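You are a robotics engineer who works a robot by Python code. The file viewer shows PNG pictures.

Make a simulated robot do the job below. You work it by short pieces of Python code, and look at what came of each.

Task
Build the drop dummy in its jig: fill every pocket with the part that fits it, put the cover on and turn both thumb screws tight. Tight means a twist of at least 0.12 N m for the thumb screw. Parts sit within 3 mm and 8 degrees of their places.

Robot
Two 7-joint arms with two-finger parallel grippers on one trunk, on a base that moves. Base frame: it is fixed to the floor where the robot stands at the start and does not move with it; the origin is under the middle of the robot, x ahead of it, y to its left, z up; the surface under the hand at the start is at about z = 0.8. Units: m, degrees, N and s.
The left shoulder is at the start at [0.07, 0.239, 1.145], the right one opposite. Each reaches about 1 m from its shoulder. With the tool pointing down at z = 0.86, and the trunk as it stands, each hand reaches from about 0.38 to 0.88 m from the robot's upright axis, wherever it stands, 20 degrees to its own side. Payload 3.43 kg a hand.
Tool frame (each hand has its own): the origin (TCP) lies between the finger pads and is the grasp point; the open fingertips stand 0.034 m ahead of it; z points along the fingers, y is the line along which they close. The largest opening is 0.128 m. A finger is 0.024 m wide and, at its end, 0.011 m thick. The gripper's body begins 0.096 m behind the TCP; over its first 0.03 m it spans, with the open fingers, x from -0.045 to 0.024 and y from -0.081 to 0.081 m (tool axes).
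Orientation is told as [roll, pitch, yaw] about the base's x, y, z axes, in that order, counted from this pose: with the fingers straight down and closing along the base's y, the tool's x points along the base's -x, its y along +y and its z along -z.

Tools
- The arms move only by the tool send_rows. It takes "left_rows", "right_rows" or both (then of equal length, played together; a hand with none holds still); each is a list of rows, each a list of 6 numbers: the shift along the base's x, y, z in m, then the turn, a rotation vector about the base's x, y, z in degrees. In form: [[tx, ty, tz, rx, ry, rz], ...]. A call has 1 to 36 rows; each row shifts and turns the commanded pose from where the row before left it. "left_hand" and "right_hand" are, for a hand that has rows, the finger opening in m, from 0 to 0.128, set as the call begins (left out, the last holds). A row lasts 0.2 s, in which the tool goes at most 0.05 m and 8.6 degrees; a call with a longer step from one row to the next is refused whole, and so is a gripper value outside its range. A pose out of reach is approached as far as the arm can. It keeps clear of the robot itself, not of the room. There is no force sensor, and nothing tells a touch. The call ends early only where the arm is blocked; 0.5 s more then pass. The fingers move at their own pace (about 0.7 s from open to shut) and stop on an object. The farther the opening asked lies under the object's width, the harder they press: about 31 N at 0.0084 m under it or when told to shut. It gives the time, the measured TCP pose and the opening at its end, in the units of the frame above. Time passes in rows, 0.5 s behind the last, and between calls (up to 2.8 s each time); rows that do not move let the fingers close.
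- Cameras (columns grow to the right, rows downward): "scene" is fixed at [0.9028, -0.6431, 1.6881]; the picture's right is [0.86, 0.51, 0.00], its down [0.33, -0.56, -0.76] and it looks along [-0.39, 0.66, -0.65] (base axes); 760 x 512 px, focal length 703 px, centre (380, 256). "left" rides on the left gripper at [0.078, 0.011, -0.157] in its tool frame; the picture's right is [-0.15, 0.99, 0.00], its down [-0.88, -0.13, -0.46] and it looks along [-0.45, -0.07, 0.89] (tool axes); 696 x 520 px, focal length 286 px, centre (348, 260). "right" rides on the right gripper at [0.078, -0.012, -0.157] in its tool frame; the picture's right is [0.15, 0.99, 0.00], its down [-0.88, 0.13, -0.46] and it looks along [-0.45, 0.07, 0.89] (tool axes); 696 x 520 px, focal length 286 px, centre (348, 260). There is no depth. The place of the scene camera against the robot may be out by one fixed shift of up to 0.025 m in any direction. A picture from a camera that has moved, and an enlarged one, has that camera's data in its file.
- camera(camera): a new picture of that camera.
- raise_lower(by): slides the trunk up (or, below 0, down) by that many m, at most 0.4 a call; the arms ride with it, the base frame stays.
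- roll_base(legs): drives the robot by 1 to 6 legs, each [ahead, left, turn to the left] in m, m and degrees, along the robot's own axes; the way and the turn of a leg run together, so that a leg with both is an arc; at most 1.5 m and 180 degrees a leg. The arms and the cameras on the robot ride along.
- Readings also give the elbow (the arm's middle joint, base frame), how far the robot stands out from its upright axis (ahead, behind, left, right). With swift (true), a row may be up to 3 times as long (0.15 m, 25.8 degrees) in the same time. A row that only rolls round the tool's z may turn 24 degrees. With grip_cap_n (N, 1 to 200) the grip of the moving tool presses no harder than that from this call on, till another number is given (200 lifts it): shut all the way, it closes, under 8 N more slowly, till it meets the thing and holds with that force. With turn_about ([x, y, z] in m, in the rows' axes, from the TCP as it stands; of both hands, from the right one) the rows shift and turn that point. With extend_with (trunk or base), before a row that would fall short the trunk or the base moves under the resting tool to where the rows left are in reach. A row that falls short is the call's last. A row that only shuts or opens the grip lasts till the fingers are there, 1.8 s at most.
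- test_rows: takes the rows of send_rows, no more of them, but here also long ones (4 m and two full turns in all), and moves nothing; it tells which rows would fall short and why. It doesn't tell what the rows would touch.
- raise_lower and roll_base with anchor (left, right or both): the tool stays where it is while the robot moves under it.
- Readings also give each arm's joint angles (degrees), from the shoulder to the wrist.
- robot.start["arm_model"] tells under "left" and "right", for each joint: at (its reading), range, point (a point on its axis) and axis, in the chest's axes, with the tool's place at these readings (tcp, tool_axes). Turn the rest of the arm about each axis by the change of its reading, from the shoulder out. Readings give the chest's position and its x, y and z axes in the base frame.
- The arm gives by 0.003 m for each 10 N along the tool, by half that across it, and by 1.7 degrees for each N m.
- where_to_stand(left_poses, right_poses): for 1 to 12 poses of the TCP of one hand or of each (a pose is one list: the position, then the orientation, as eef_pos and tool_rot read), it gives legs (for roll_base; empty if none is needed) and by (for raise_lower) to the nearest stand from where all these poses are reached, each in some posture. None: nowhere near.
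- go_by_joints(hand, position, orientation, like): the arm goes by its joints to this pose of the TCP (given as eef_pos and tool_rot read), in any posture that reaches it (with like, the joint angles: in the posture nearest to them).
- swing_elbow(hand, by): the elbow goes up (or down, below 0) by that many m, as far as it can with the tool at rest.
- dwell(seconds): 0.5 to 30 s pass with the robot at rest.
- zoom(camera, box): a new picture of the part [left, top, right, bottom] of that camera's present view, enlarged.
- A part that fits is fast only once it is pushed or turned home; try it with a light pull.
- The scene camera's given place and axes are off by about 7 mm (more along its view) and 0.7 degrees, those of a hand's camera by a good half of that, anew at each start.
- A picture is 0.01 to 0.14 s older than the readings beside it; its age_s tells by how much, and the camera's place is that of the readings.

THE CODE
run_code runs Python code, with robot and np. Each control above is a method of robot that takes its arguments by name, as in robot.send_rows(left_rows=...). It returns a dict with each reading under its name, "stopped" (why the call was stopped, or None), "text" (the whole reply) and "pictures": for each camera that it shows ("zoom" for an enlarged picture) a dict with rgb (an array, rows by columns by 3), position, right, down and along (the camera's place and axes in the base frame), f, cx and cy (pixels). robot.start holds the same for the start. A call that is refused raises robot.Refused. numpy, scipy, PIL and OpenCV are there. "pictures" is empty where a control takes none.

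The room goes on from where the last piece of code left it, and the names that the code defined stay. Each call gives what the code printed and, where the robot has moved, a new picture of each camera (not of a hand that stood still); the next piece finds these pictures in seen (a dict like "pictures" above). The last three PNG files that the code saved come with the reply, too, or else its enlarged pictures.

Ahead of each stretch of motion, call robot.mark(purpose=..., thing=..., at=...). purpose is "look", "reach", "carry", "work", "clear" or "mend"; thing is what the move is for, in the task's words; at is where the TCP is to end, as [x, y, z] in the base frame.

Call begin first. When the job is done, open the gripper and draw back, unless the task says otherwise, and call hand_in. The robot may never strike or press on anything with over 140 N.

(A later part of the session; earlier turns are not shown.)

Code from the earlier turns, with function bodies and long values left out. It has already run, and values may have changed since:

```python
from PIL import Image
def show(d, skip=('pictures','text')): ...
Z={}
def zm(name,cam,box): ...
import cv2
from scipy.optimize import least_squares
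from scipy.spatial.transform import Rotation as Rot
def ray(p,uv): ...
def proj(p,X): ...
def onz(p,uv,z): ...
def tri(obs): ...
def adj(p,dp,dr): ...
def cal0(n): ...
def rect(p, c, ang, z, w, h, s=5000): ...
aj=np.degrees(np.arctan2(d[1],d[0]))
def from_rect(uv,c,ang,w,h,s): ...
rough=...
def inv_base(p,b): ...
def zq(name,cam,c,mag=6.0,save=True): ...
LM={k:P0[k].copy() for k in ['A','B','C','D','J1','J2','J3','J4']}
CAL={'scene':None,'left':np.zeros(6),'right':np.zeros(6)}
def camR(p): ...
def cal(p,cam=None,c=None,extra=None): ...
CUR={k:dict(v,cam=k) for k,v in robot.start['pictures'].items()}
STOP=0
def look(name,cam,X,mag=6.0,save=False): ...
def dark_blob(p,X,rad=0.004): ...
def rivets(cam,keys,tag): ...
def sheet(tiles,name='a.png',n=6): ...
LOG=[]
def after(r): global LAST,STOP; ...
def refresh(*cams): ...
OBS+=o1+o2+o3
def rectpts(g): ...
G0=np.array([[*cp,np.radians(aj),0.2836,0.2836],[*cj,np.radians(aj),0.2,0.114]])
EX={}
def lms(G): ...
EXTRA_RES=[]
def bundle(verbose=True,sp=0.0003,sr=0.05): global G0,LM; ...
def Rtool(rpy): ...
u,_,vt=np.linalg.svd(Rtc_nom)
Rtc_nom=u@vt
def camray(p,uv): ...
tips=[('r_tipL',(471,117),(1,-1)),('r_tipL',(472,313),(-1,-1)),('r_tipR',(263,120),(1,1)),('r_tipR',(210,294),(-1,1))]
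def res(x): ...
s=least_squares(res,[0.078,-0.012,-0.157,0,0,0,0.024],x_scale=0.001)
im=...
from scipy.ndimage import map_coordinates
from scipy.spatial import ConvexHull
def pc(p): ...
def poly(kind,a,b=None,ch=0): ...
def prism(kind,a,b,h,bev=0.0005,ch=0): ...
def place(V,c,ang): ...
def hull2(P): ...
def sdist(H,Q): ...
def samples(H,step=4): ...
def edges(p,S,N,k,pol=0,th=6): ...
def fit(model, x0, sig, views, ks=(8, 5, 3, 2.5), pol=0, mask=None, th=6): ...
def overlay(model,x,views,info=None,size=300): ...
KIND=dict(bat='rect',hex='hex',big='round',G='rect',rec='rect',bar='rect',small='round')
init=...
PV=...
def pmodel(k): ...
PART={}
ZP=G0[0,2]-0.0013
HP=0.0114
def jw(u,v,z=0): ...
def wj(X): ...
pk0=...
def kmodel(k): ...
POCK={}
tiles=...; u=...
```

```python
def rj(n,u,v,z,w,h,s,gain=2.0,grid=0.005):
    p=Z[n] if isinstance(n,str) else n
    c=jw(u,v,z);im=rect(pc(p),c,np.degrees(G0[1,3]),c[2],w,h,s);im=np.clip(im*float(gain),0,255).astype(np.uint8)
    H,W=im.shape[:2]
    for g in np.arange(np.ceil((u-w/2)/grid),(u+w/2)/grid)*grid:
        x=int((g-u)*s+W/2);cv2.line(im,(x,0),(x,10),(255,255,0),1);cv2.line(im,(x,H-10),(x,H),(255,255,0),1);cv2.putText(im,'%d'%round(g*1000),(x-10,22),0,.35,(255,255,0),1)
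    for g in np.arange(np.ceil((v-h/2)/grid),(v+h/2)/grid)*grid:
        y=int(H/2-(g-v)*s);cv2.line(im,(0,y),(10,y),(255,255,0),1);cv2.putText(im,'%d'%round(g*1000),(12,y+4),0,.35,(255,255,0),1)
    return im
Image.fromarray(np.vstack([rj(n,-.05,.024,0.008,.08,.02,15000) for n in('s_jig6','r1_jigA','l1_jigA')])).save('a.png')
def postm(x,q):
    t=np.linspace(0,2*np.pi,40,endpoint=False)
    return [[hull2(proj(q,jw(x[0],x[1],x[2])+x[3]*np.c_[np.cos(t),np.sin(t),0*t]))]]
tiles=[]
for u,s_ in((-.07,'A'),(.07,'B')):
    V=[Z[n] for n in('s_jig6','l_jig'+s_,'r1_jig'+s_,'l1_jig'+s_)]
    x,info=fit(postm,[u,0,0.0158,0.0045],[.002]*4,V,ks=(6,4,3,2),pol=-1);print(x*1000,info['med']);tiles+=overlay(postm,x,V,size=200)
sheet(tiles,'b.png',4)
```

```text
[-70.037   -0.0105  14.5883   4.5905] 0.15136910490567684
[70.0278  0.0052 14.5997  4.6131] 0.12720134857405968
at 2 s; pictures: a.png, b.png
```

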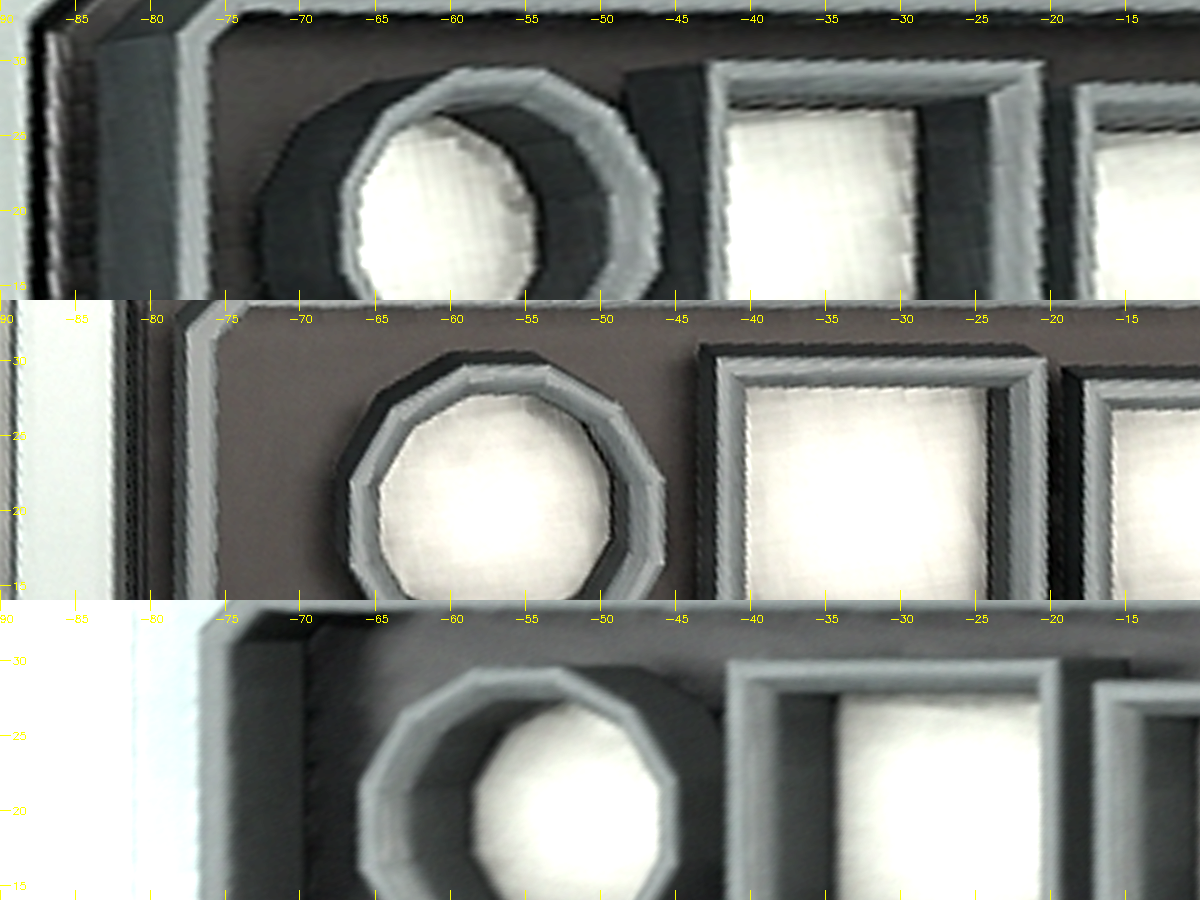

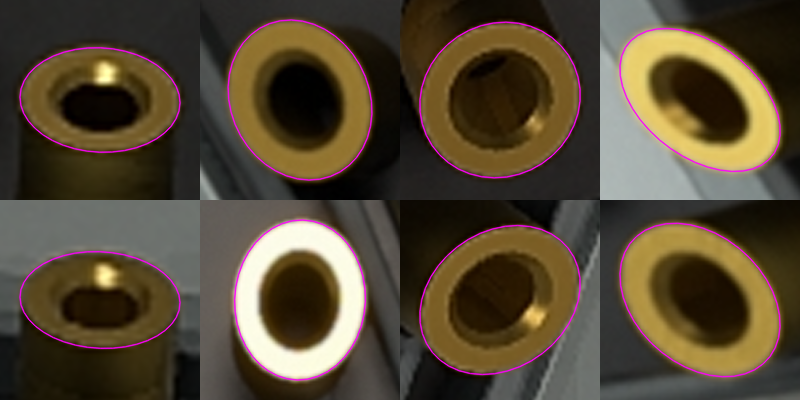

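```python
for k in('cover','s1','s2'): look('r1_'+k,'right',np.r_[rough[k],0.825],mag=6 if k!='cover' else 4)
PKC=dict(small=(-.056,.019),G=(-.031,.019),bar=(.008,.019),hex=(.053,.019),big=(-.051,-.019),rec=(-.013,-.019),bat=(.040,-.019))
ZFLOOR,ZWALL,ZPOST=0.0024,0.0075,0.0146
TC=np.array([0.0754,-0.0116,-0.1556])   # camera in the tool frame (true)
TIP=0.034
def Rtc(): return Rtc_nom@Rot.from_rotvec(CAL['right'][3:]).as_matrix()
def toolpose(p=None):
    q=pc(CUR['right'] if p is None else p);R=camR(q)@Rtc().T
    return q['position']-R@TC,R
def rpy(R): return Rot.from_matrix(R@np.diag([-1.,1,-1])).as_euler('xyz',degrees=True)
def Ry(yaw): return Rtool([0,0,yaw])
from scipy.interpolate import CubicSpline
def ease(t): return t*t*(3-2*t)
def plan(p0,R0,p1,R1,up=0.0,down=0.0,vmax=0.042,wmax=8.0,nmin=3,arc=None,turn=None):
    # smooth path: leaves vertically (up), arrives vertically (down)
    p0=np.array(p0,float);p1=np.array(p1,float);z=np.array([0,0,1.])
    t=np.linspace(0,1,400)[:,None]
    if up>0 or down>0:
        a=p0+z*up if up>0 else p0+(p1-p0)/3;b=p1+z*down if down>0 else p1-(p1-p0)/3
        P=(1-t)**3*p0+3*(1-t)**2*t*a+3*(1-t)*t**2*b+t**3*p1
    else: P=p0+(p1-p0)*t
    rv=Rot.from_matrix(R1@R0.T).as_rotvec() if turn is None else np.radians(turn)
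    w=ease(t[:,0]) if up>0 else t[:,0]
    ds=np.linalg.norm(np.diff(P,axis=0),axis=1)/vmax;dw=np.diff(w)*np.degrees(np.linalg.norm(rv))/wmax
    cs=np.r_[0,np.cumsum(np.maximum(np.maximum(ds,dw),1e-9))];tot=cs[-1]
    n=max(nmin,int(np.ceil(tot)))
    while True:
        i=np.arange(n)+.5;v=np.minimum(1,np.minimum(i/1.6,(n-i)/2.2));v=v/v.sum()*tot
        if v.max()<=1.0: break
        n+=1
    s=np.r_[0,np.cumsum(v)];Pk=np.stack([np.interp(s,cs,P[:,j]) for j in range(3)],1);wk=np.interp(s,cs,w)
    return [[float(x) for x in np.r_[Pk[i+1]-Pk[i],np.degrees(rv)*(wk[i+1]-wk[i])]] for i in range(n)]
def send(rows,hand=None,**kw):
    if hand is not None: kw['right_hand']=float(hand)
    r=after(robot.send_rows(right_rows=rows,**kw))
    if r['stopped'] or 'short' in r['text']: print(r['text'])
    if 'left' not in r['pictures']: refresh('left')
    return r
def mark(purpose,thing,at): robot.mark(purpose=purpose,thing=thing,at=[round(float(x),4) for x in at])
p0,R0=toolpose();print(p0,rpy(R0))
yaw=np.degrees(PART['hex'][3])-120-90
p1=np.r_[PART['hex'][:2],ZP+HP+0.028+TIP]
rows=plan(p0,R0,p1,Ry(yaw),down=0.06);print(yaw,np.array(rows))
t=robot.test_rows(right_rows=rows);print(t['text'])
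```

```text
[0.466  0.2074 1.0562] [-0.1894  0.1546 19.3303]
-58.49244894068241 [[ 0.0028 -0.002  -0.0053  0.0042 -0.007  -2.3939]
 [ 0.0094 -0.0065 -0.0158  0.0126 -0.0209 -7.1816]
 [ 0.0111 -0.0076 -0.0167  0.0135 -0.0223 -7.6604]
 [ 0.0117 -0.008  -0.0167  0.0135 -0.0223 -7.6604]
 [ 0.0118 -0.0081 -0.0166  0.0135 -0.0223 -7.6604]
 [ 0.0113 -0.0077 -0.0167  0.0135 -0.0223 -7.6604]
 [ 0.0103 -0.0071 -0.0168  0.0135 -0.0223 -7.6604]
 [ 0.0089 -0.0061 -0.0169  0.0135 -0.0223 -7.6604]
 [ 0.0069 -0.0047 -0.0171  0.0135 -0.0223 -7.6604]
 [ 0.0044 -0.003  -0.0173  0.0135 -0.0223 -7.6604]
 [ 0.0013 -0.0009 -0.012   0.0092 -0.0152 -5.223 ]
 [ 0.0001 -0.0001 -0.004   0.0031 -0.0051 -1.741 ]]
every row is in reach
at 2 s; pictures: scene, 097_zoom.png, 098_zoom.png, 099_zoom.png
```

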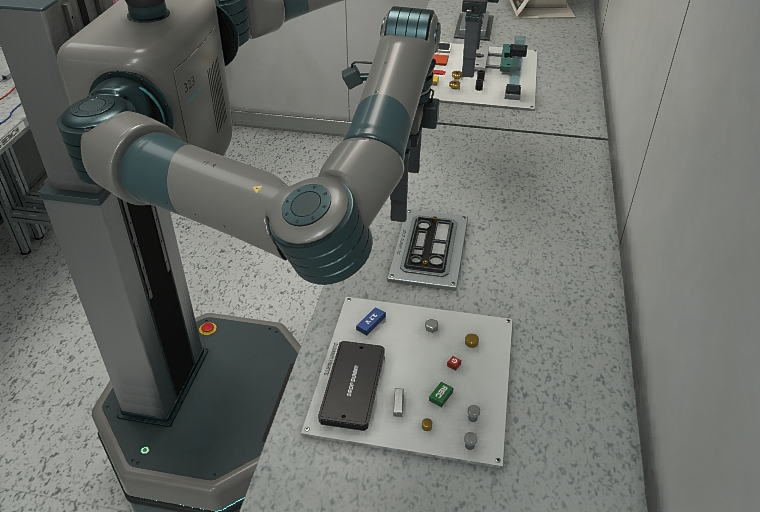

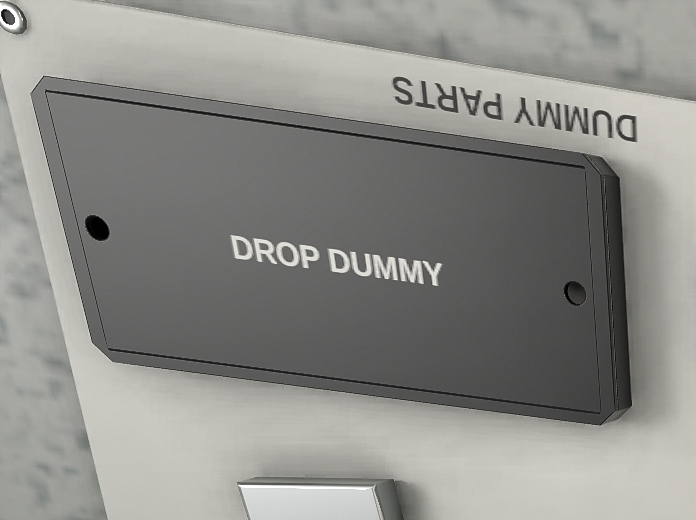

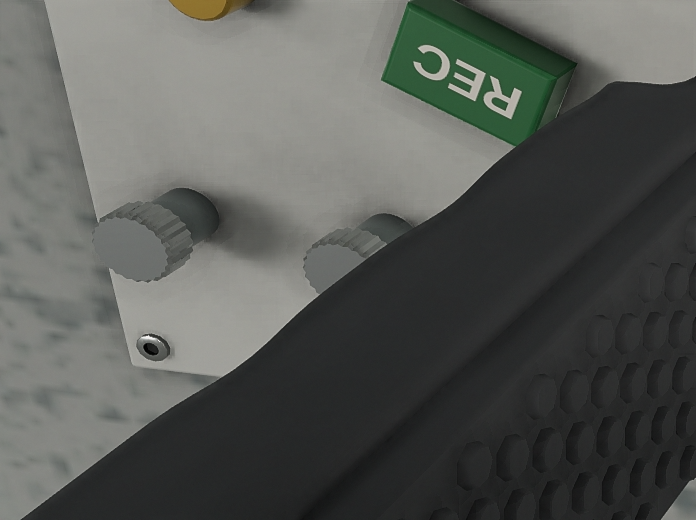

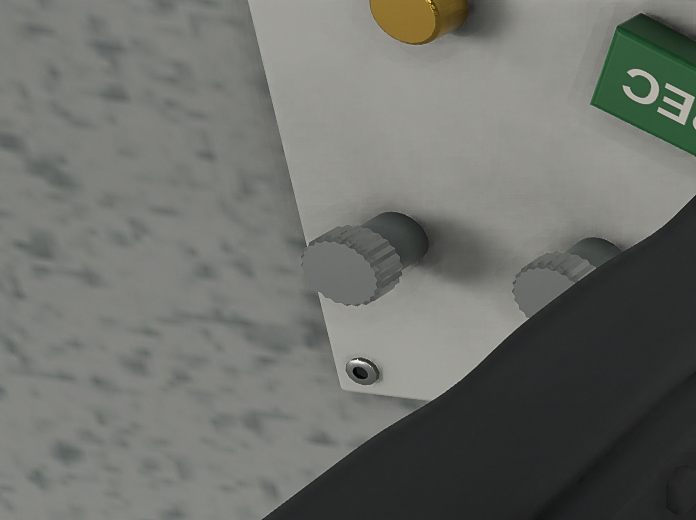

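```python
T_NOM=np.array([0.078,-0.012,-0.157])
EXTRA_RES[:]=[lambda c,G,e:(T_NOM+Rtc_nom@c['right'][:3]-TC)/0.001]
def pw(a,b,z=0):
    t=G0[0,3];return np.array([G0[0,0]+a*np.cos(t)-b*np.sin(t),G0[0,1]+a*np.sin(t)+b*np.cos(t),G0[0,2]+z])
def wp(X):
    t=G0[0,3];d=np.asarray(X)-G0[0,:3];return np.stack([d[...,0]*np.cos(t)+d[...,1]*np.sin(t),-d[...,0]*np.sin(t)+d[...,1]*np.cos(t),d[...,2]],-1)
PL={k:np.r_[wp(x[:3])[:2],x[3]-G0[0,3]] for k,x in PART.items()}   # parts in the plate's own frame
DIM=dict(bat=(.056,.023),hex=(.021,None),big=(.023,None),G=(.017,.017),rec=(.036,.023),bar=(.046,.014),small=(.016,None))
def partw(k): return pw(PL[k][0],PL[k][1],-0.0013),np.degrees(PL[k][2]+G0[0,3])
s=bundle()
p0,R0=toolpose();print(p0,rpy(R0))
c,a=partw('hex');yaw=a-210
p1=c+[0,0,HP+0.028+TIP]
mark('reach','hexagonal part',c+[0,0,HP-0.0055+TIP])
r=send(plan(p0,R0,p1,Ry(yaw),down=0.06),hand=0.034)
print(p1,yaw);p0,R0=toolpose();print(p0,rpy(R0))
```

```text
cost 8.05524417058253 px rms 0.11568370394524406 max 0.3641584601891737
scene [ 0.9108 15.528   0.319 ] [-0.0381 -0.0718 -0.5357] sd [2.5626 2.5394 1.8437]
left [ 2.5231 -3.1906  4.6135] [ 0.3884  0.1314 -0.2098] sd [1.5393 1.3597 1.1787]
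right [-0.2835  1.6789  1.6553] [0.2595 0.0971 0.2091] sd [0.883  0.8937 0.9036]
[0.5777 0.0479 0.8088] 109.32797101640949 [0.2843 0.2843] sd [1.1926 1.1336 1.3602]
[0.4528 0.3436 0.8108] 109.31984907053496 [0.2043 0.1141] sd [1.1026 1.0883 1.3643]
('left', 0) [-0.0315  0.2865 -0.0887] [-0.1459 -0.1204  0.0375]
('left', 1) [ 0.0018 -0.0058 -0.0457] [0.0098 0.0259 0.0008]
('right', 0) [ 0.0069 -0.0602  0.8155] [ 0.0186 -0.0534 -0.0115]
('right', 1) [ 0.0005 -0.0256 -0.0352] [-0.0031  0.0113 -0.0016]
[0.4668 0.2088 1.053 ] [-0.19    0.1543 19.3313]
{'t': 5.5, 'stopped': None, 'right_eef_pos': [0.5582, 0.1462, 0.8825], 'right_tool_rot': [-0.3, 0.0, -58.3], 'right_width': 0.0338, 'right_joint angles': [85.6, 42.3, -87.7, 109.6, -93.5, 90.5, -35.1]}
[0.5569 0.1472 0.8809] -58.43401425691275
[0.4668 0.2088 1.053 ] [-0.19    0.1543 19.3313]
at 6 s; pictures: scene, right
```

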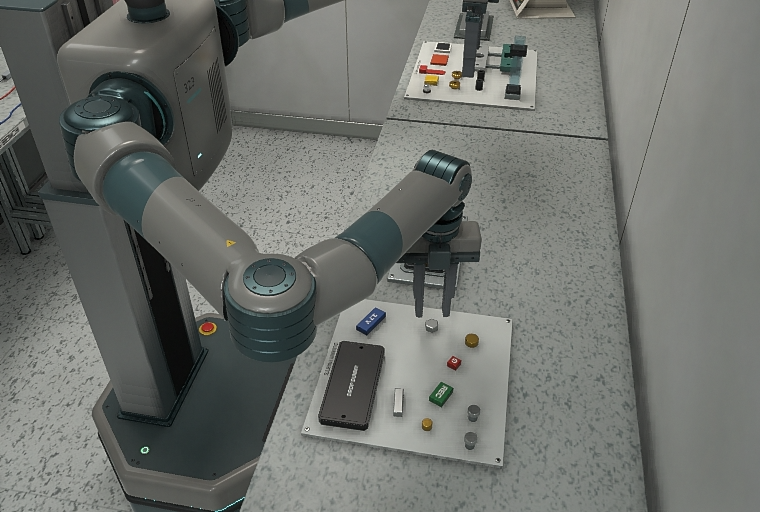

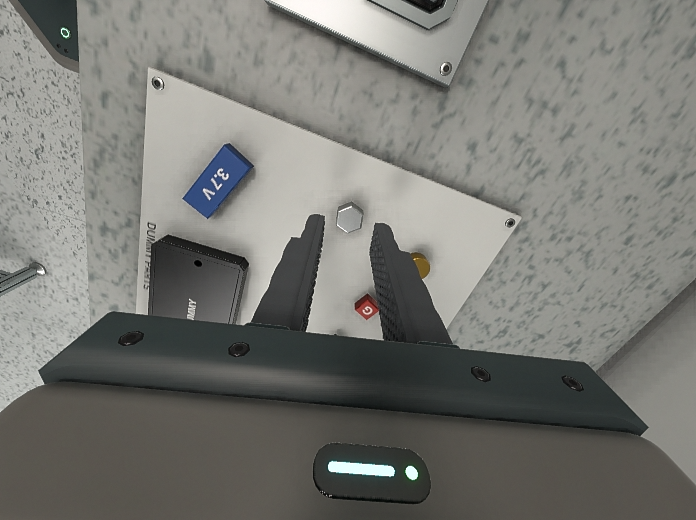

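```python
print(r['pictures'].keys())
def send(rows,hand=None,**kw):
    if hand is not None: kw['right_hand']=float(hand)
    r=after(robot.send_rows(right_rows=rows,**kw))
    if r['stopped'] or 'short' in r['text']: print(r['text'])
    refresh()
    return r
refresh()
p0,R0=toolpose();print(p0,rpy(R0))
Rr=Rtool(LAST['right_tool_rot']);print(Rr.T@(CUR['right']['position']-LAST['right_eef_pos']),'\n',Rr.T@camR(CUR['right']))
o2,t2=rivets('right',['A','C','J4'],STOP)
tip=p0+R0[:,2]*TIP
_=look('r2_tips','right',tip,save=True);_=look('s2_tips','scene',tip,save=True);_=look('l2_tips','left',tip)
sheet(t2)
```

```text
dict_keys([])
[0.5579 0.1436 0.8823] [ -0.2329  -0.1195 -58.237 ]
[ 0.0759 -0.0135 -0.1559] 
 [[ 0.1473 -0.8791 -0.4532]
 [ 0.9891  0.13    0.0694]
 [-0.0021 -0.4585  0.8887]]
right A [343.3035 277.1667] pred [350.4081 259.3998] dia 0.0041 lo 36
right C [346.8529 274.09  ] pred [346.0732 260.0258] dia 0.0037 lo 29
right J4 [343.9754 276.6039] pred [345.8689 261.1715] dia 0.0042 lo 45
at 6 s; pictures: r2_tips.png, s2_tips.png, a.png
```

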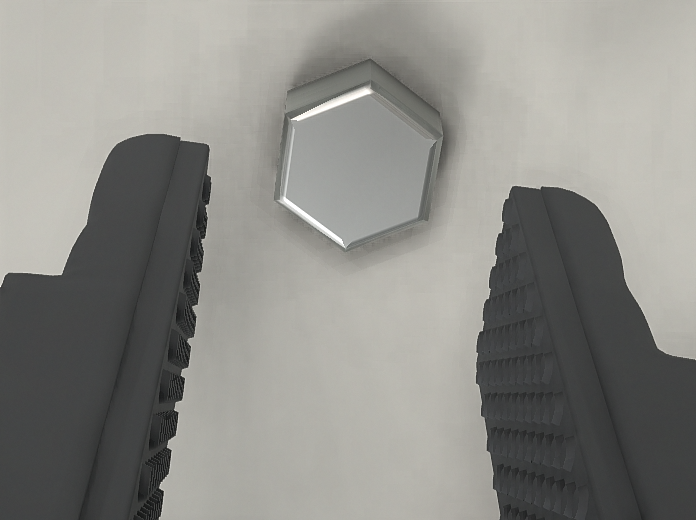

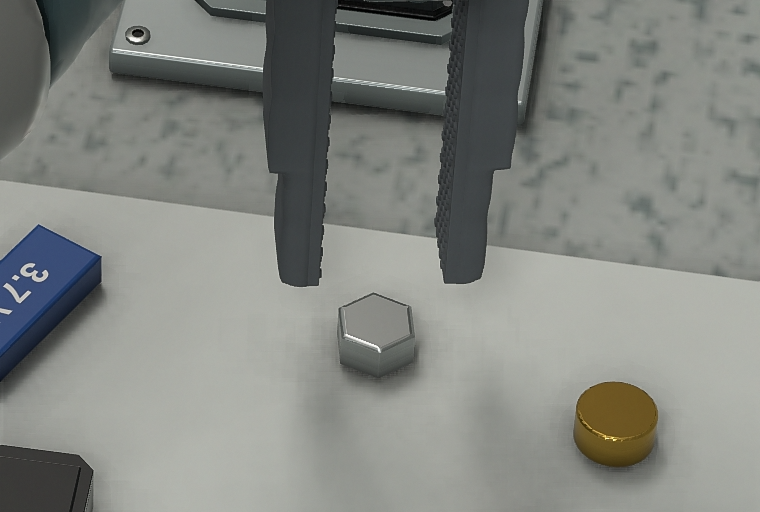

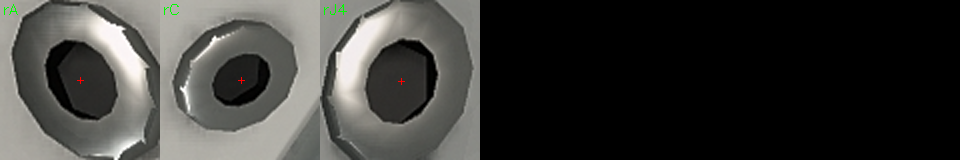

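```python
OBS+=o2
def crop(n,c,w=40,s=8,gain=1.6):
    im=np.pad(Z[n]['rgb'],((w,w),(w,w),(0,0)));x,y=int(c[0]),int(c[1])
    t=cv2.resize(im[y+w//2:y+w//2+w,x+w//2:x+w//2+w],None,fx=s,fy=s,interpolation=cv2.INTER_CUBIC);t=np.clip(t*gain,0,255).astype(np.uint8)
    q=((np.array(c)-[x-w//2,y-w//2])*s).astype(int);cv2.drawMarker(t,(int(q[0]),int(q[1])),(255,0,0),0,10,1);return t
TIPS=[('r_tipL',(471,117.5),(1,-1),.128),('r_tipL',(471,315),(-1,-1),.128),('r_tipR',(262.5,119),(1,1),.128),('r_tipR',(210,295),(-1,1),.128),
('r2_tips',(210,144.5),(1,-1),.0338),('r2_tips',(511.5,185.5),(1,1),.0338),('s2_tips',(318.5,286),(-1,-1),.0338),('s2_tips',(444.5,283.5),(-1,1),.0338)]
sheet([crop(n,uv) for n,uv,_,_ in TIPS],'a.png',4)
EXTRA_RES[:]=[lambda c,G,e:(T_NOM+Rtc_nom@c['right'][:3]-TC)/0.001]
s=bundle(sp=0.0007,sr=0.08)
```

```text
cost 8.1494054868029 px rms 0.10159687897140547 max 0.323890345447694
scene [-0.8188 15.9773 -0.1679] [-0.0395 -0.0733 -0.5795] sd [2.7506 2.8032 2.2016]
left [ 0.2934 -2.4831  4.0489] [ 0.3851  0.1168 -0.1611] sd [1.7516 1.5399 1.4132]
right [-0.7386  1.247   1.5243] [0.2671 0.0552 0.272 ] sd [0.631  0.7125 0.8595]
[0.5773 0.047  0.8103] 109.28513158504886 [0.2836 0.2836] sd [0.8595 0.8578 1.4184]
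[0.4529 0.3421 0.8123] 109.27616373317721 [0.2038 0.1139] sd [0.8649 0.9087 1.4193]
('left', 0) [-0.04    1.1251 -0.4857] [-0.1798 -0.1123  0.0435]
('left', 1) [ 0.0231 -0.1058 -0.2033] [0.0124 0.0385 0.0053]
('right', 0) [0.1566 0.1382 1.5602] [ 0.0207 -0.0568  0.0197]
('right', 1) [ 0.221  -0.3306  0.5798] [-0.0054  0.0041  0.0263]
('right', 2) [-0.2553  0.2612 -0.4956] [ 0.0178  0.001  -0.0399]
at 6 s; pictures: a.png
```

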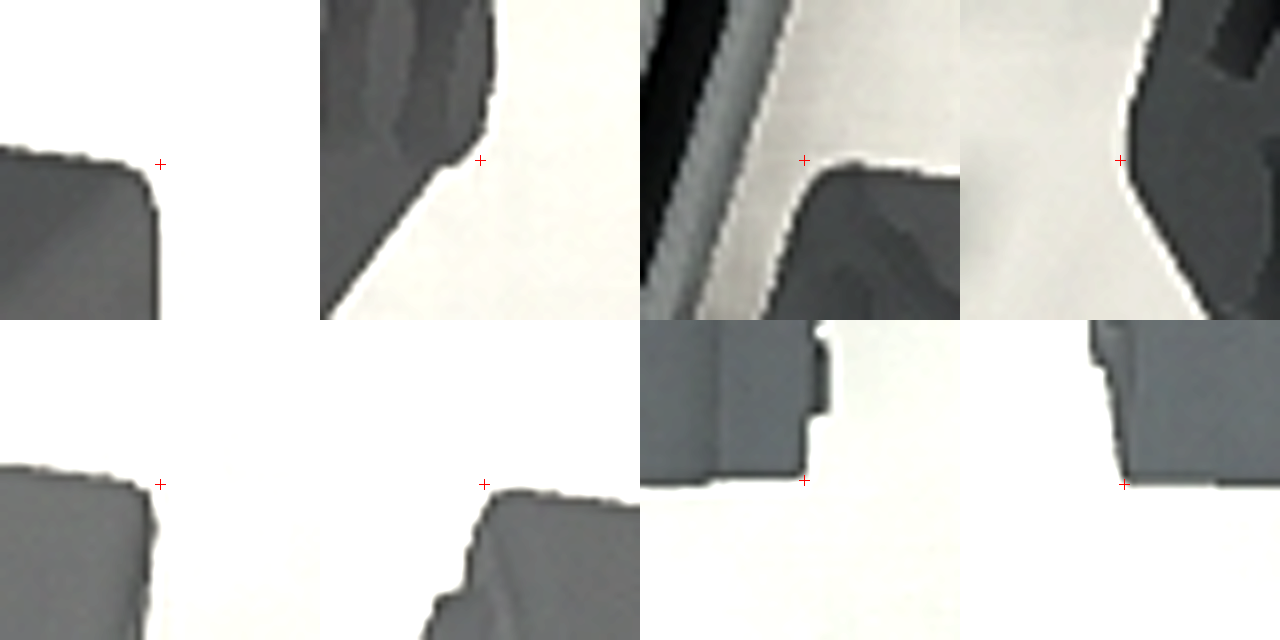

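```python
TIPS=[('r_tipL',(470.7,118.5),(1,-1),.128),('r_tipL',(470.5,310),(-1,-1),.128),('r_tipR',(263.5,119),(1,1),.128),('r_tipR',(210,295),(-1,1),.128),
('r2_tips',(209.5,145),(1,-1),.034),('r2_tips',(512,186),(1,1),.034),('s2_tips',(318.5,285.7),(-1,-1),.034),('s2_tips',(444.5,283.5),(-1,1),.034)]
q2=pc(Z['r2_tips']);qs=pc(Z['s2_tips'])
def res(x):
    R=Rtc_nom@Rot.from_rotvec(x[3:6]).as_matrix();r=[]
    for n,uv,(sx,sy),w in TIPS:
        X=R.T@(np.array([sx*x[6]/2,sy*(w/2+x[7]),TIP])-x[:3]);p=Z[n]
        if n[0]=='r': r+=[(p['cx']+p['f']*X[0]/X[2]-uv[0])/1.0,(p['cy']+p['f']*X[1]/X[2]-uv[1])/1.0]
        else: r+=list((proj(qs,q2['position']+camR(q2)@X)-uv)/0.6)
    return np.r_[r,(x[3:6]-CAL['right'][3:])/np.radians(0.15)]
s=least_squares(res,[*TC,0,0,0,0.024,0.001],x_scale=0.001);sd=np.sqrt(np.diag(np.linalg.inv(s.jac.T@s.jac)))
print(s.x[:3],np.degrees(s.x[3:6]),s.x[6:],'\n',s.fun,'\n',sd*1000)
xt=s.x.copy()
print('nominal + bundle',T_NOM+Rtc_nom@CAL['right'][:3])
# hex as seen now
c,a=partw('hex');x0=np.r_[c,np.radians(a),.021,0,HP]
x,info=fit(pmodel('hex'),x0,[.002,.002,.00002,.1,.0005,.002,.00002],[Z['r2_tips']],ks=(8,4,3,2.5),pol=1);print(x-x0,info['med'])
```

```text
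[ 0.0748 -0.0115 -0.1545] [0.2774 0.0548 0.3358] [0.0234 0.0006] 
 [-0.0956  0.0848  0.7553 -0.0739  0.1647  0.1401 -0.7439  0.0842 -0.6342 -0.1107  0.4318 -0.0496  0.003  -0.2621  0.1024 -0.1492  0.0683 -0.0025
  0.4254] 
 [0.4789 0.4505 0.2508 2.5574 2.0888 0.8758 0.106  0.052 ]
nominal + bundle [ 0.0761 -0.0125 -0.1562]
[ 0.0001 -0.0002  0.      0.0034 -0.0001  0.      0.    ] 0.10652229298918581
at 6 s; pictures: none, as the robot has not moved
```

```python
TC=xt[:3].copy();RTC=Rtc_nom@Rot.from_rotvec(xt[3:6]).as_matrix()
def Rtc(): return RTC
def localize(cam='right',verbose=True,keys=None):
    obs=[];q=cal(CUR[cam])
    for k in keys or LM:
        if (LM[k]-q['position'])@q['along']<0.05: continue
        uv=proj(q,LM[k])
        if not(6<uv[0]<690 and 6<uv[1]<(315+(uv[0]-100)*0.1 if cam=='right' else 320)): continue
        p=look(f'{cam[0]}{STOP}_{k}',cam,LM[k]);b=dark_blob(p,LM[k])
        if b is None: continue
        qq=cal(p);sc=qq['f']/((LM[k]-qq['position'])@qq['along']);err=np.linalg.norm(b[0]-proj(qq,LM[k]))/sc
        if 0.0028<b[1]<0.0048 and err<0.004: obs.append((p,k,b[0]))
    def res(e): return np.r_[np.concatenate([(proj(cal(p,extra=e),LM[k])-uv)/0.4 for p,k,uv in obs]+[np.zeros(0)]),e[:3]/0.001,e[3:]/np.radians(0.06)]
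    s=least_squares(res,np.zeros(6),x_scale=0.001,loss='soft_l1',f_scale=2);EX[(cam,STOP)]=s.x.copy()
    m=np.abs(s.fun[:-6]).max()*0.4 if obs else -1
    if m<2.5: OBS.extend(obs)
    if verbose: print(cam,'rivets',[k for _,k,_ in obs],'max px %.2f'%m,'EX',s.x[:3]*1000,np.degrees(s.x[3:]))
    return obs
def state():
    p,R=toolpose();print('tool',p,rpy(R),' reading-tool mm',(np.array(LAST['right_eef_pos'])-p)*1000);return p,R
p0,R0=state()
DEPTH=0.0055
c,a=partw('hex');yaw=a-210+0.1
p1=c+[0,0,HP-DEPTH+TIP];print('target',p1,yaw)
r=send(plan(p0,R0,p1,Ry(yaw),vmax=0.014))
localize();p0,R0=state();print('err mm',(p0-p1)*1000)
tip=p0+R0[:,2]*TIP
_=look('r_tips','right',tip,save=True);_=look('s_tips','scene',tip,save=True)
```

```text
tool [0.5566 0.1444 0.8828] [ -0.2513  -0.118  -58.2198]  reading-tool mm [ 1.6053  1.8498 -0.32  ]
target [0.5566 0.1464 0.8489] -58.376853688273364
{'t': 7.0, 'stopped': None, 'right_eef_pos': [0.5566, 0.1484, 0.8485], 'right_tool_rot': [0.3, -0.1, -58.4], 'right_width': 0.0338, 'right_joint angles': [84.0, 42.0, -90.1, 109.4, -96.1, 87.4, -34.9]}
right rivets ['A', 'C', 'J4'] max px 0.12 EX [-0.0028 -1.8204  1.0984] [-0.0114 -0.0579  0.0676]
tool [0.5558 0.1465 0.8504] [  0.1442  -0.1503 -58.203 ]  reading-tool mm [ 0.7825  1.9269 -1.931 ]
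err mm [-0.751   0.1118  1.5036]
at 7 s; pictures: scene, right, r_tips.png, s_tips.png
```

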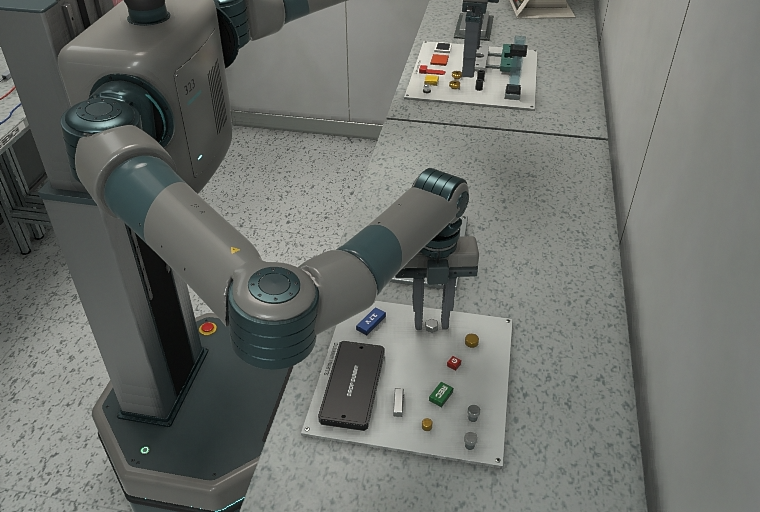

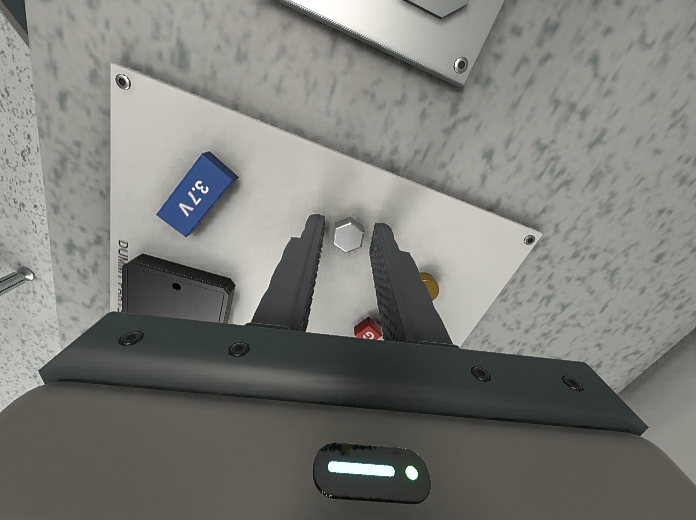

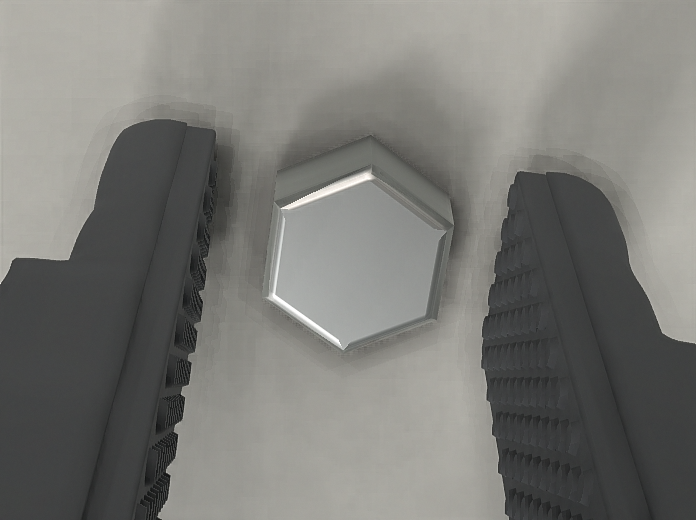

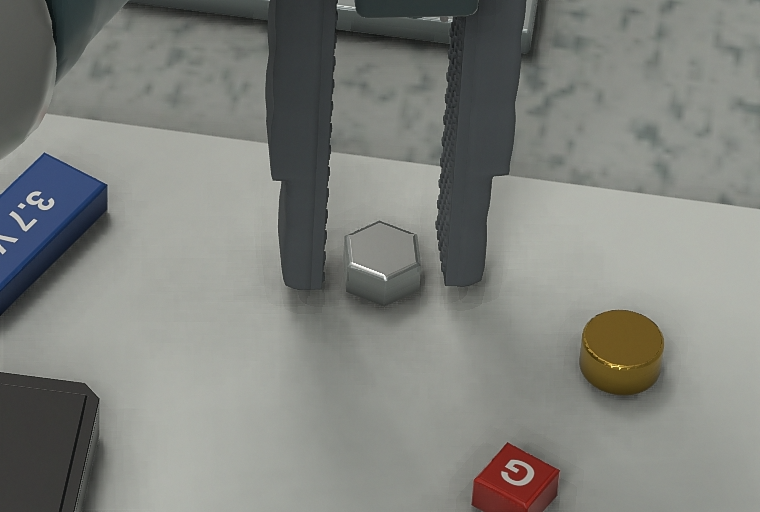

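```python
def remeasure():
    global STOP
    STOP+=1;refresh();localize();return state()
p0,R0=remeasure();print('err mm',(p0-p1)*1000)
def tipcorners(p0,R0,w): return np.array([p0+R0@[sx*0.0117,sy*(w/2+0.0006),TIP] for sx in(1,-1) for sy in(-1,1)])
def tipcheck(cam,w,name='a.png'):
    p0,R0=toolpose();p=look('tmp',cam,p0+R0[:,2]*TIP);Z['tmp']=p
    uv=proj(pc(p),tipcorners(p0,R0,w));return [crop('tmp',c,gain=1.3) for c in uv]
sheet(tipcheck('scene',0.034)[2:]+tipcheck('right',0.034)[:2],n=4)
print(CUR['right']['position'],Z['r_tips']['position'])
```

```text
right rivets ['A', 'C', 'J4'] max px 0.12 EX [ 0.0028 -1.8192  1.1008] [-0.0114 -0.057   0.0672]
tool [0.5558 0.1465 0.8504] [  0.1434  -0.1499 -58.2034]  reading-tool mm [ 0.7794  1.9263 -1.9328]
err mm [-0.748   0.1125  1.5054]
[0.5055 0.2078 1.0044] [0.5055 0.2078 1.0044]
at 7 s; pictures: a.png
```

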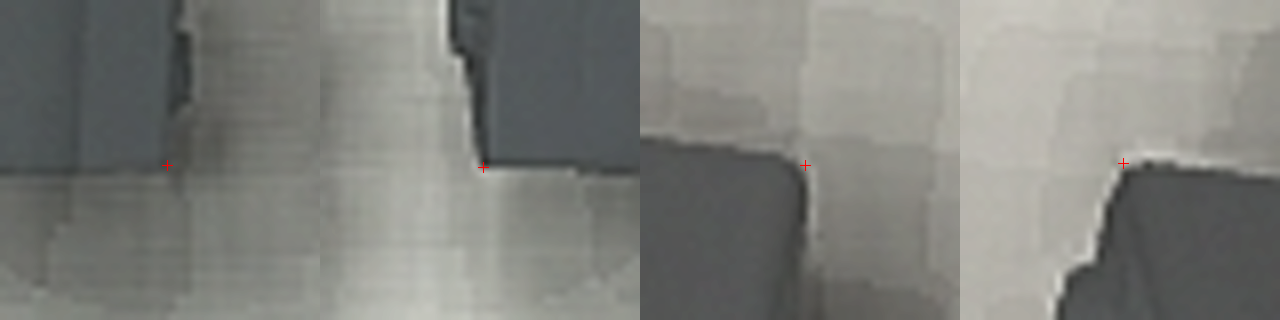

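```python
ZERO=[[0.,0,0,0,0,0]]
r=send([[0.0006,0,-0.0014,0,0,0]])
localize();p0,R0=state();print('err mm',(p0-p1)*1000)
r=send(ZERO,hand=0.021-0.007)
localize();p0,R0=state()
tip=p0+R0[:,2]*TIP
_=look('r_tips','right',tip,save=True);_=look('s_tips','scene',tip,save=True)
```

```text
{'t': 7.6, 'stopped': None, 'right_eef_pos': [0.5588, 0.1465, 0.8479], 'right_tool_rot': [0.3, -0.1, -58.4], 'right_width': 0.0338, 'right_joint angles': [83.8, 42.1, -90.2, 109.4, -96.3, 87.2, -35.0]}
right rivets ['A', 'C', 'J4'] max px 0.12 EX [-0.8285 -1.399   0.8286] [-0.0147 -0.0347 -0.0021]
tool [0.5562 0.1457 0.8485] [  0.1912  -0.1192 -58.2055]  reading-tool mm [ 2.6441  0.7683 -0.6289]
err mm [-0.4126 -0.6295 -0.3985]
{'t': 8.7, 'stopped': None, 'right_eef_pos': [0.5586, 0.1469, 0.8479], 'right_tool_rot': [0.1, -0.2, -58.7], 'right_width': 0.0203, 'right_joint angles': [83.8, 42.0, -90.2, 109.3, -96.2, 87.4, -34.4]}
right rivets ['A', 'C', 'J4'] max px 0.18 EX [-1.5077 -1.3163  1.154 ] [-0.0115 -0.0598 -0.012 ]
tool [0.556  0.1461 0.8481] [  0.0661  -0.1146 -58.7362]  reading-tool mm [ 2.5718  0.8149 -0.2231]
at 9 s; pictures: scene, right, r_tips.png, s_tips.png
```

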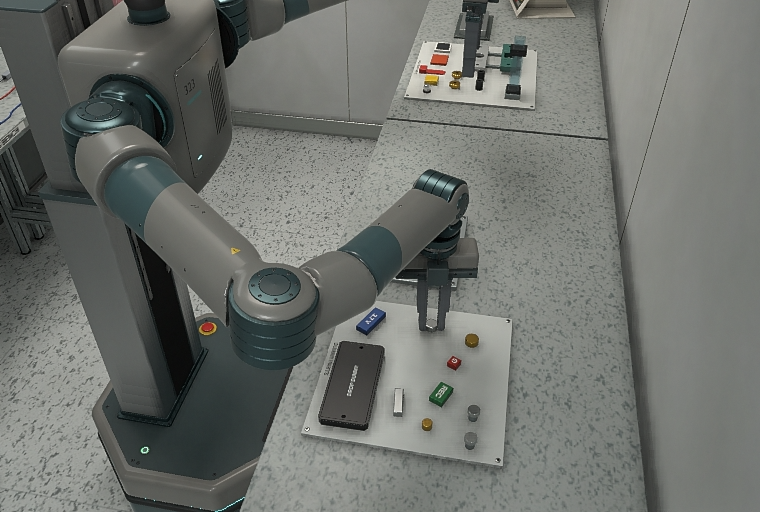

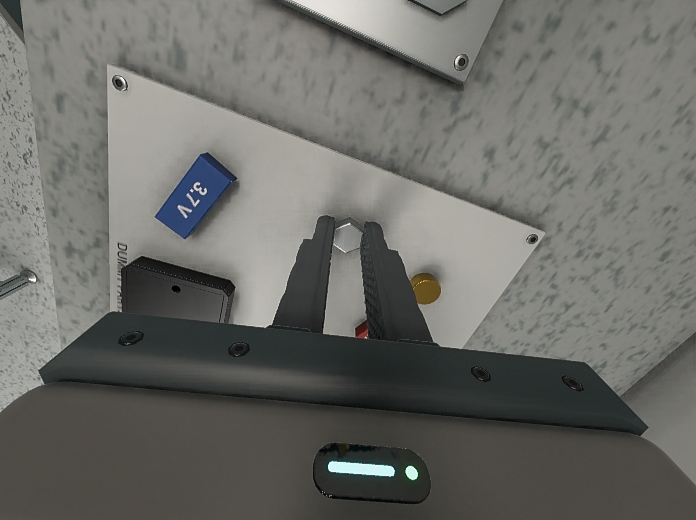

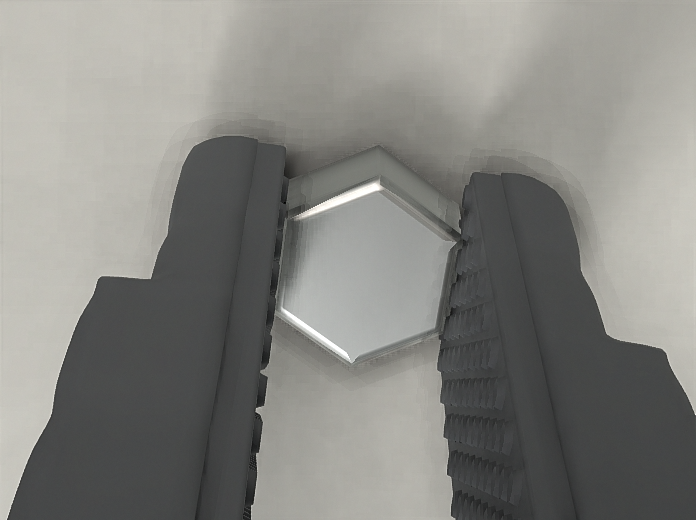

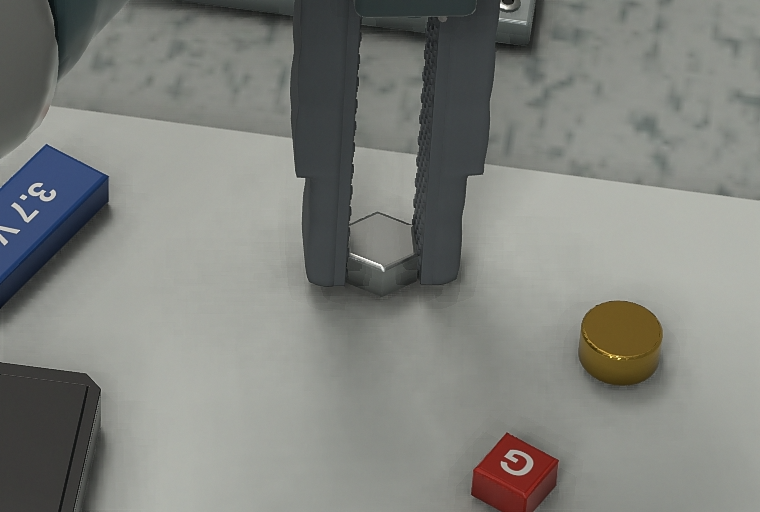

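```python
def fingermask(p0,R0,w):
    B=[np.array([p0+R0@[x,s*y,z] for x in(-.0125,.0125) for y in(w/2-.0003,w/2+.014) for z in(-.06,.0345)]) for s in(-1,1)]
    def m(q,S): return np.all([sdist(hull2(proj(q,b)),S)>3 for b in B],0)
    return m
def gripw(k): return DIM[k][1] or DIM[k][0]
def shape(k): return prism(KIND[k],DIM[k][0],DIM[k][1],HP)
def fit_part(k,c,Rp,views,sig,w=None,ks=(7,4,3,2.5),pol=0):
    V=shape(k);p0,R0=toolpose()
    def m(x,q): return [[hull2(proj(q,V@(Rot.from_rotvec(x[3:6]).as_matrix()@Rp).T+c+x[:3]))]]
    x,info=fit(m,np.zeros(6),sig,views,ks=ks,pol=pol,mask=fingermask(p0,R0,w or gripw(k)))
    return c+x[:3],Rot.from_rotvec(x[3:6]).as_matrix()@Rp,x,info,overlay(m,x,views,size=380)
def Rz(deg): return Rot.from_euler('z',deg,degrees=True).as_matrix()
HELD={}
def inhand(k,cams=('right','scene')):
    c,a=partw(k);V=[look(f'{cam[0]}{STOP}_held',cam,c+[0,0,.006]) for cam in cams]
    c2,R2,x,info,t=fit_part(k,c,Rz(a),V,[.002,.002,.0001,1e-4,1e-4,.03 if KIND[k]!='round' else 1e-4],pol=1)
    p0,R0=toolpose();HELD.update(k=k,t=R0.T@(c2-p0),R=R0.T@R2)
    print('moved mm',x[:3]*1000,'deg',np.degrees(x[5]),'med',info['med'],info['n'],'| in tool',HELD['t']*1000,'bottom under tips',(HELD['t'][2]-TIP)*1000);return t
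t=inhand('hex');sheet(t,'b.png',2)
def place_target(k,yaw_nom,zb):
    # tool pose that puts the held part's bottom at height zb (jig frame) over its pocket, level
    c=jw(*PKC[k],zb);R=Ry(yaw_nom)
    if KIND[k]!='round':
        per={'hex':60,'rect':180}[KIND[k]] if k!='G' else 90
        Rp=R@HELD['R'];a=np.degrees(np.arctan2(Rp[1,0],Rp[0,0]));d=(np.degrees(G0[1,3])-a+per/2)%per-per/2
        R=Ry(yaw_nom+d)
    return c-R@HELD['t'],R
def hover(k,yaw_nom,thing,h=0.004):
    p0,R0=toolpose();p1,R1=place_target(k,yaw_nom,ZWALL+h)
    mark('carry',thing,place_target(k,yaw_nom,ZFLOOR+0.0007)[0])
    r=send(plan(p0,R0,p1,R1,up=0.06,down=0.06));localize();p,R=state();print('err mm',(p-p1)*1000,'yaw',rpy(R)[2]-rpy(R1)[2])
def check_held(k,cams=('right','scene','left')):
    p0,R0=toolpose();c=p0+R0@HELD['t'];Rp=R0@HELD['R']
    V=[look(f'{cam[0]}{STOP}_held',cam,c+[0,0,.002]) for cam in cams];V_=shape(k)
    def m(x,q): return [[hull2(proj(q,V_@Rp.T+c))]]
    print('part in jig mm',wj(c)*1000,'pocket',np.array(PKC[k])*1000,'ang',np.degrees(np.arctan2(Rp[1,0],Rp[0,0])-G0[1,3]))
    tiles=[]
    for p in V:
        q=pc(p);H=m(0,q)[0][0];cc=H.mean(0);w=max((H.max(0)-H.min(0)).max()*1.7,100);size=440;s=size/w
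        M=np.array([[s,0,size/2-s*(cc[0]-.5)-.5],[0,s,size/2-s*(cc[1]-.5)-.5]]);t=cv2.warpAffine(p['rgb'],M,(size,size),flags=cv2.INTER_CUBIC)
        t=(255*(t/255.)**0.7).astype(np.uint8);S,_=samples(H,7/s)
        for a in S: cv2.circle(t,tuple(int(v) for v in np.round(((a-cc)*s+size/2-.5)*16)),10,(255,0,255),-1,cv2.LINE_AA,4)
        tiles.append(t)
    return tiles
hover('hex',-100.7,'hexagonal part')
sheet(check_held('hex'),'a.png',3)
```

```text
moved mm [-0.438  -0.4095  0.0699] deg -0.0914210106306156 med 0.10175739977684833 40 | in tool [-0.089  -0.0268 39.0261] bottom under tips 5.026140082203784
{'t': 11.2, 'stopped': None, 'right_eef_pos': [0.4186, 0.3899, 0.8618], 'right_tool_rot': [0.3, -0.1, -100.8], 'right_width': 0.0141, 'right_joint angles': [84.7, 8.3, -90.3, 100.7, -95.8, 90.0, 32.5]}
right rivets ['J1', 'J3'] max px 0.08 EX [ 0.3717 -1.8687  2.0041] [-0.021  -0.0021  0.0188]
tool [0.4176 0.3864 0.8637] [   0.1052    0.0098 -100.7631]  reading-tool mm [ 1.0327  3.4894 -1.9145]
err mm [0.0623 0.4521 0.8935] yaw 0.12857790775323963
part in jig mm [53.376  18.7264 12.3935] pocket [53. 19.] ang 0.1287530873642877
at 11 s; pictures: scene, right, b.png, a.png
```

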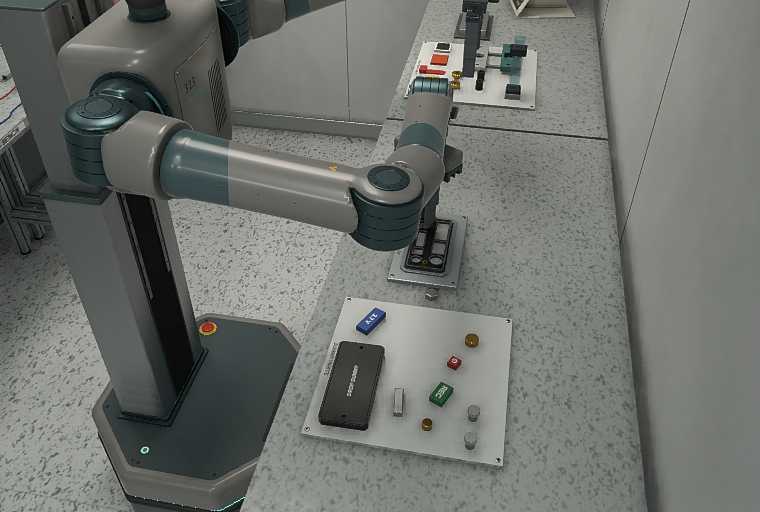

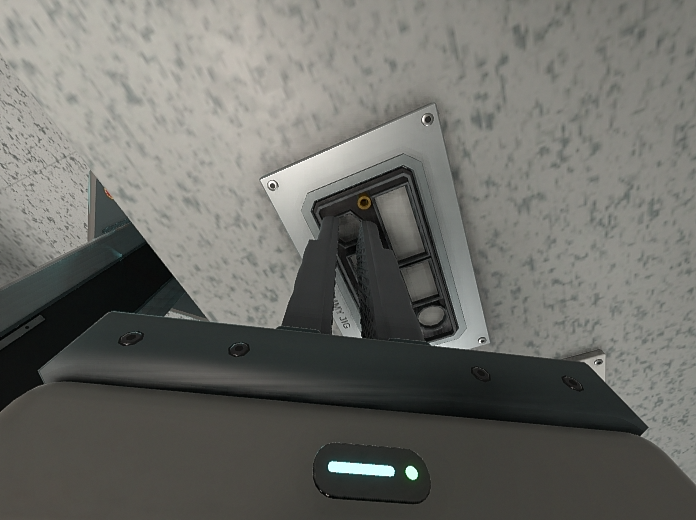

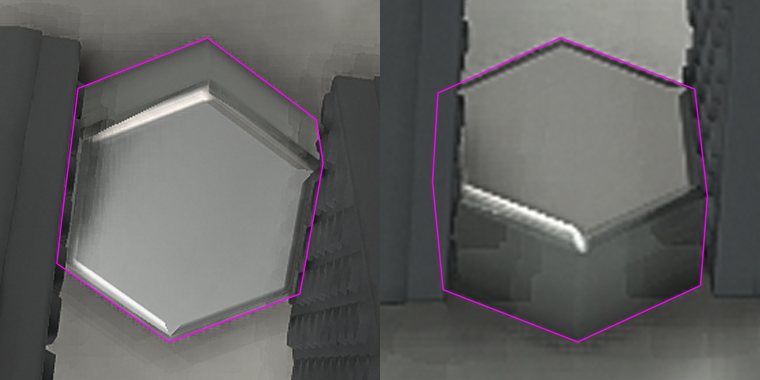

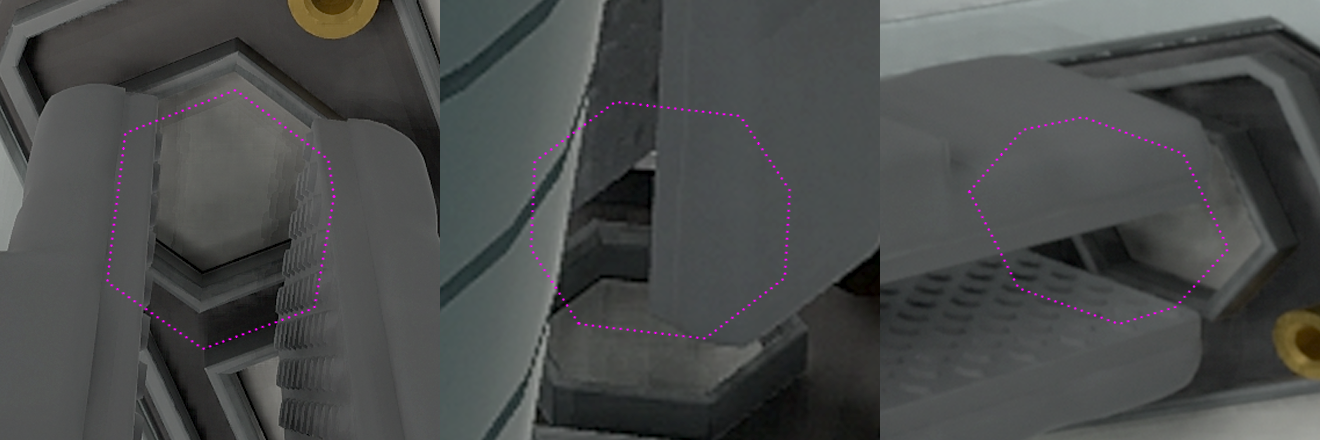

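```python
p=zq('s_drop','scene',(432,294));p['cam']='scene';p['stop']=STOP
X=onz(pc(p),(380,256),ZP-0.002);print(X,wj(X),wp(X))
p=look('l_drop','left',X,save=True)
print(LOG[-1]['text'])
```

```text
[0.5186 0.2225 0.809 ] [-0.1346 -0.0226 -0.0033] [ 0.185  -0.0026 -0.0014]
t: 11.2
left_eef_pos: [0.3657, 0.6877, 1.0683]
left_tool_rot: [-0.2, 0.1, 19.2]
left_width: 0.1279
left_joint angles: [90.3, 54.8, -64.1, 102.0, -84.1, 115.4, -131.5]
left_elbow: [0.0791, 0.8014, 1.1576]
right_eef_pos: [0.4186, 0.3899, 0.8618]
right_tool_rot: [0.3, -0.1, -100.8]
right_width: 0.0141
right_joint angles: [84.7, 8.3, -90.3, 100.7, -95.8, 90.0, 32.5]
right_elbow: [0.511, 0.0583, 1.1022]
right joints allow a turn about the tool's z of: [140.0, -200.0]
trunk travel left (down, up): [-0.621, 0.319]
robot x, y, heading: [-0.0509, 0.1515, 19.2]
stands out: [0.629, 0.299, 0.658, 0.322]
chest position: [-0.0465, 0.1525, 1.143]
chest axes: [[0.9436, 0.3311, -0.0043], [-0.3312, 0.9436, -0.0015], [0.0035, 0.0028, 1.0]]
at 11 s; pictures: s_drop.png, l_drop.png
```

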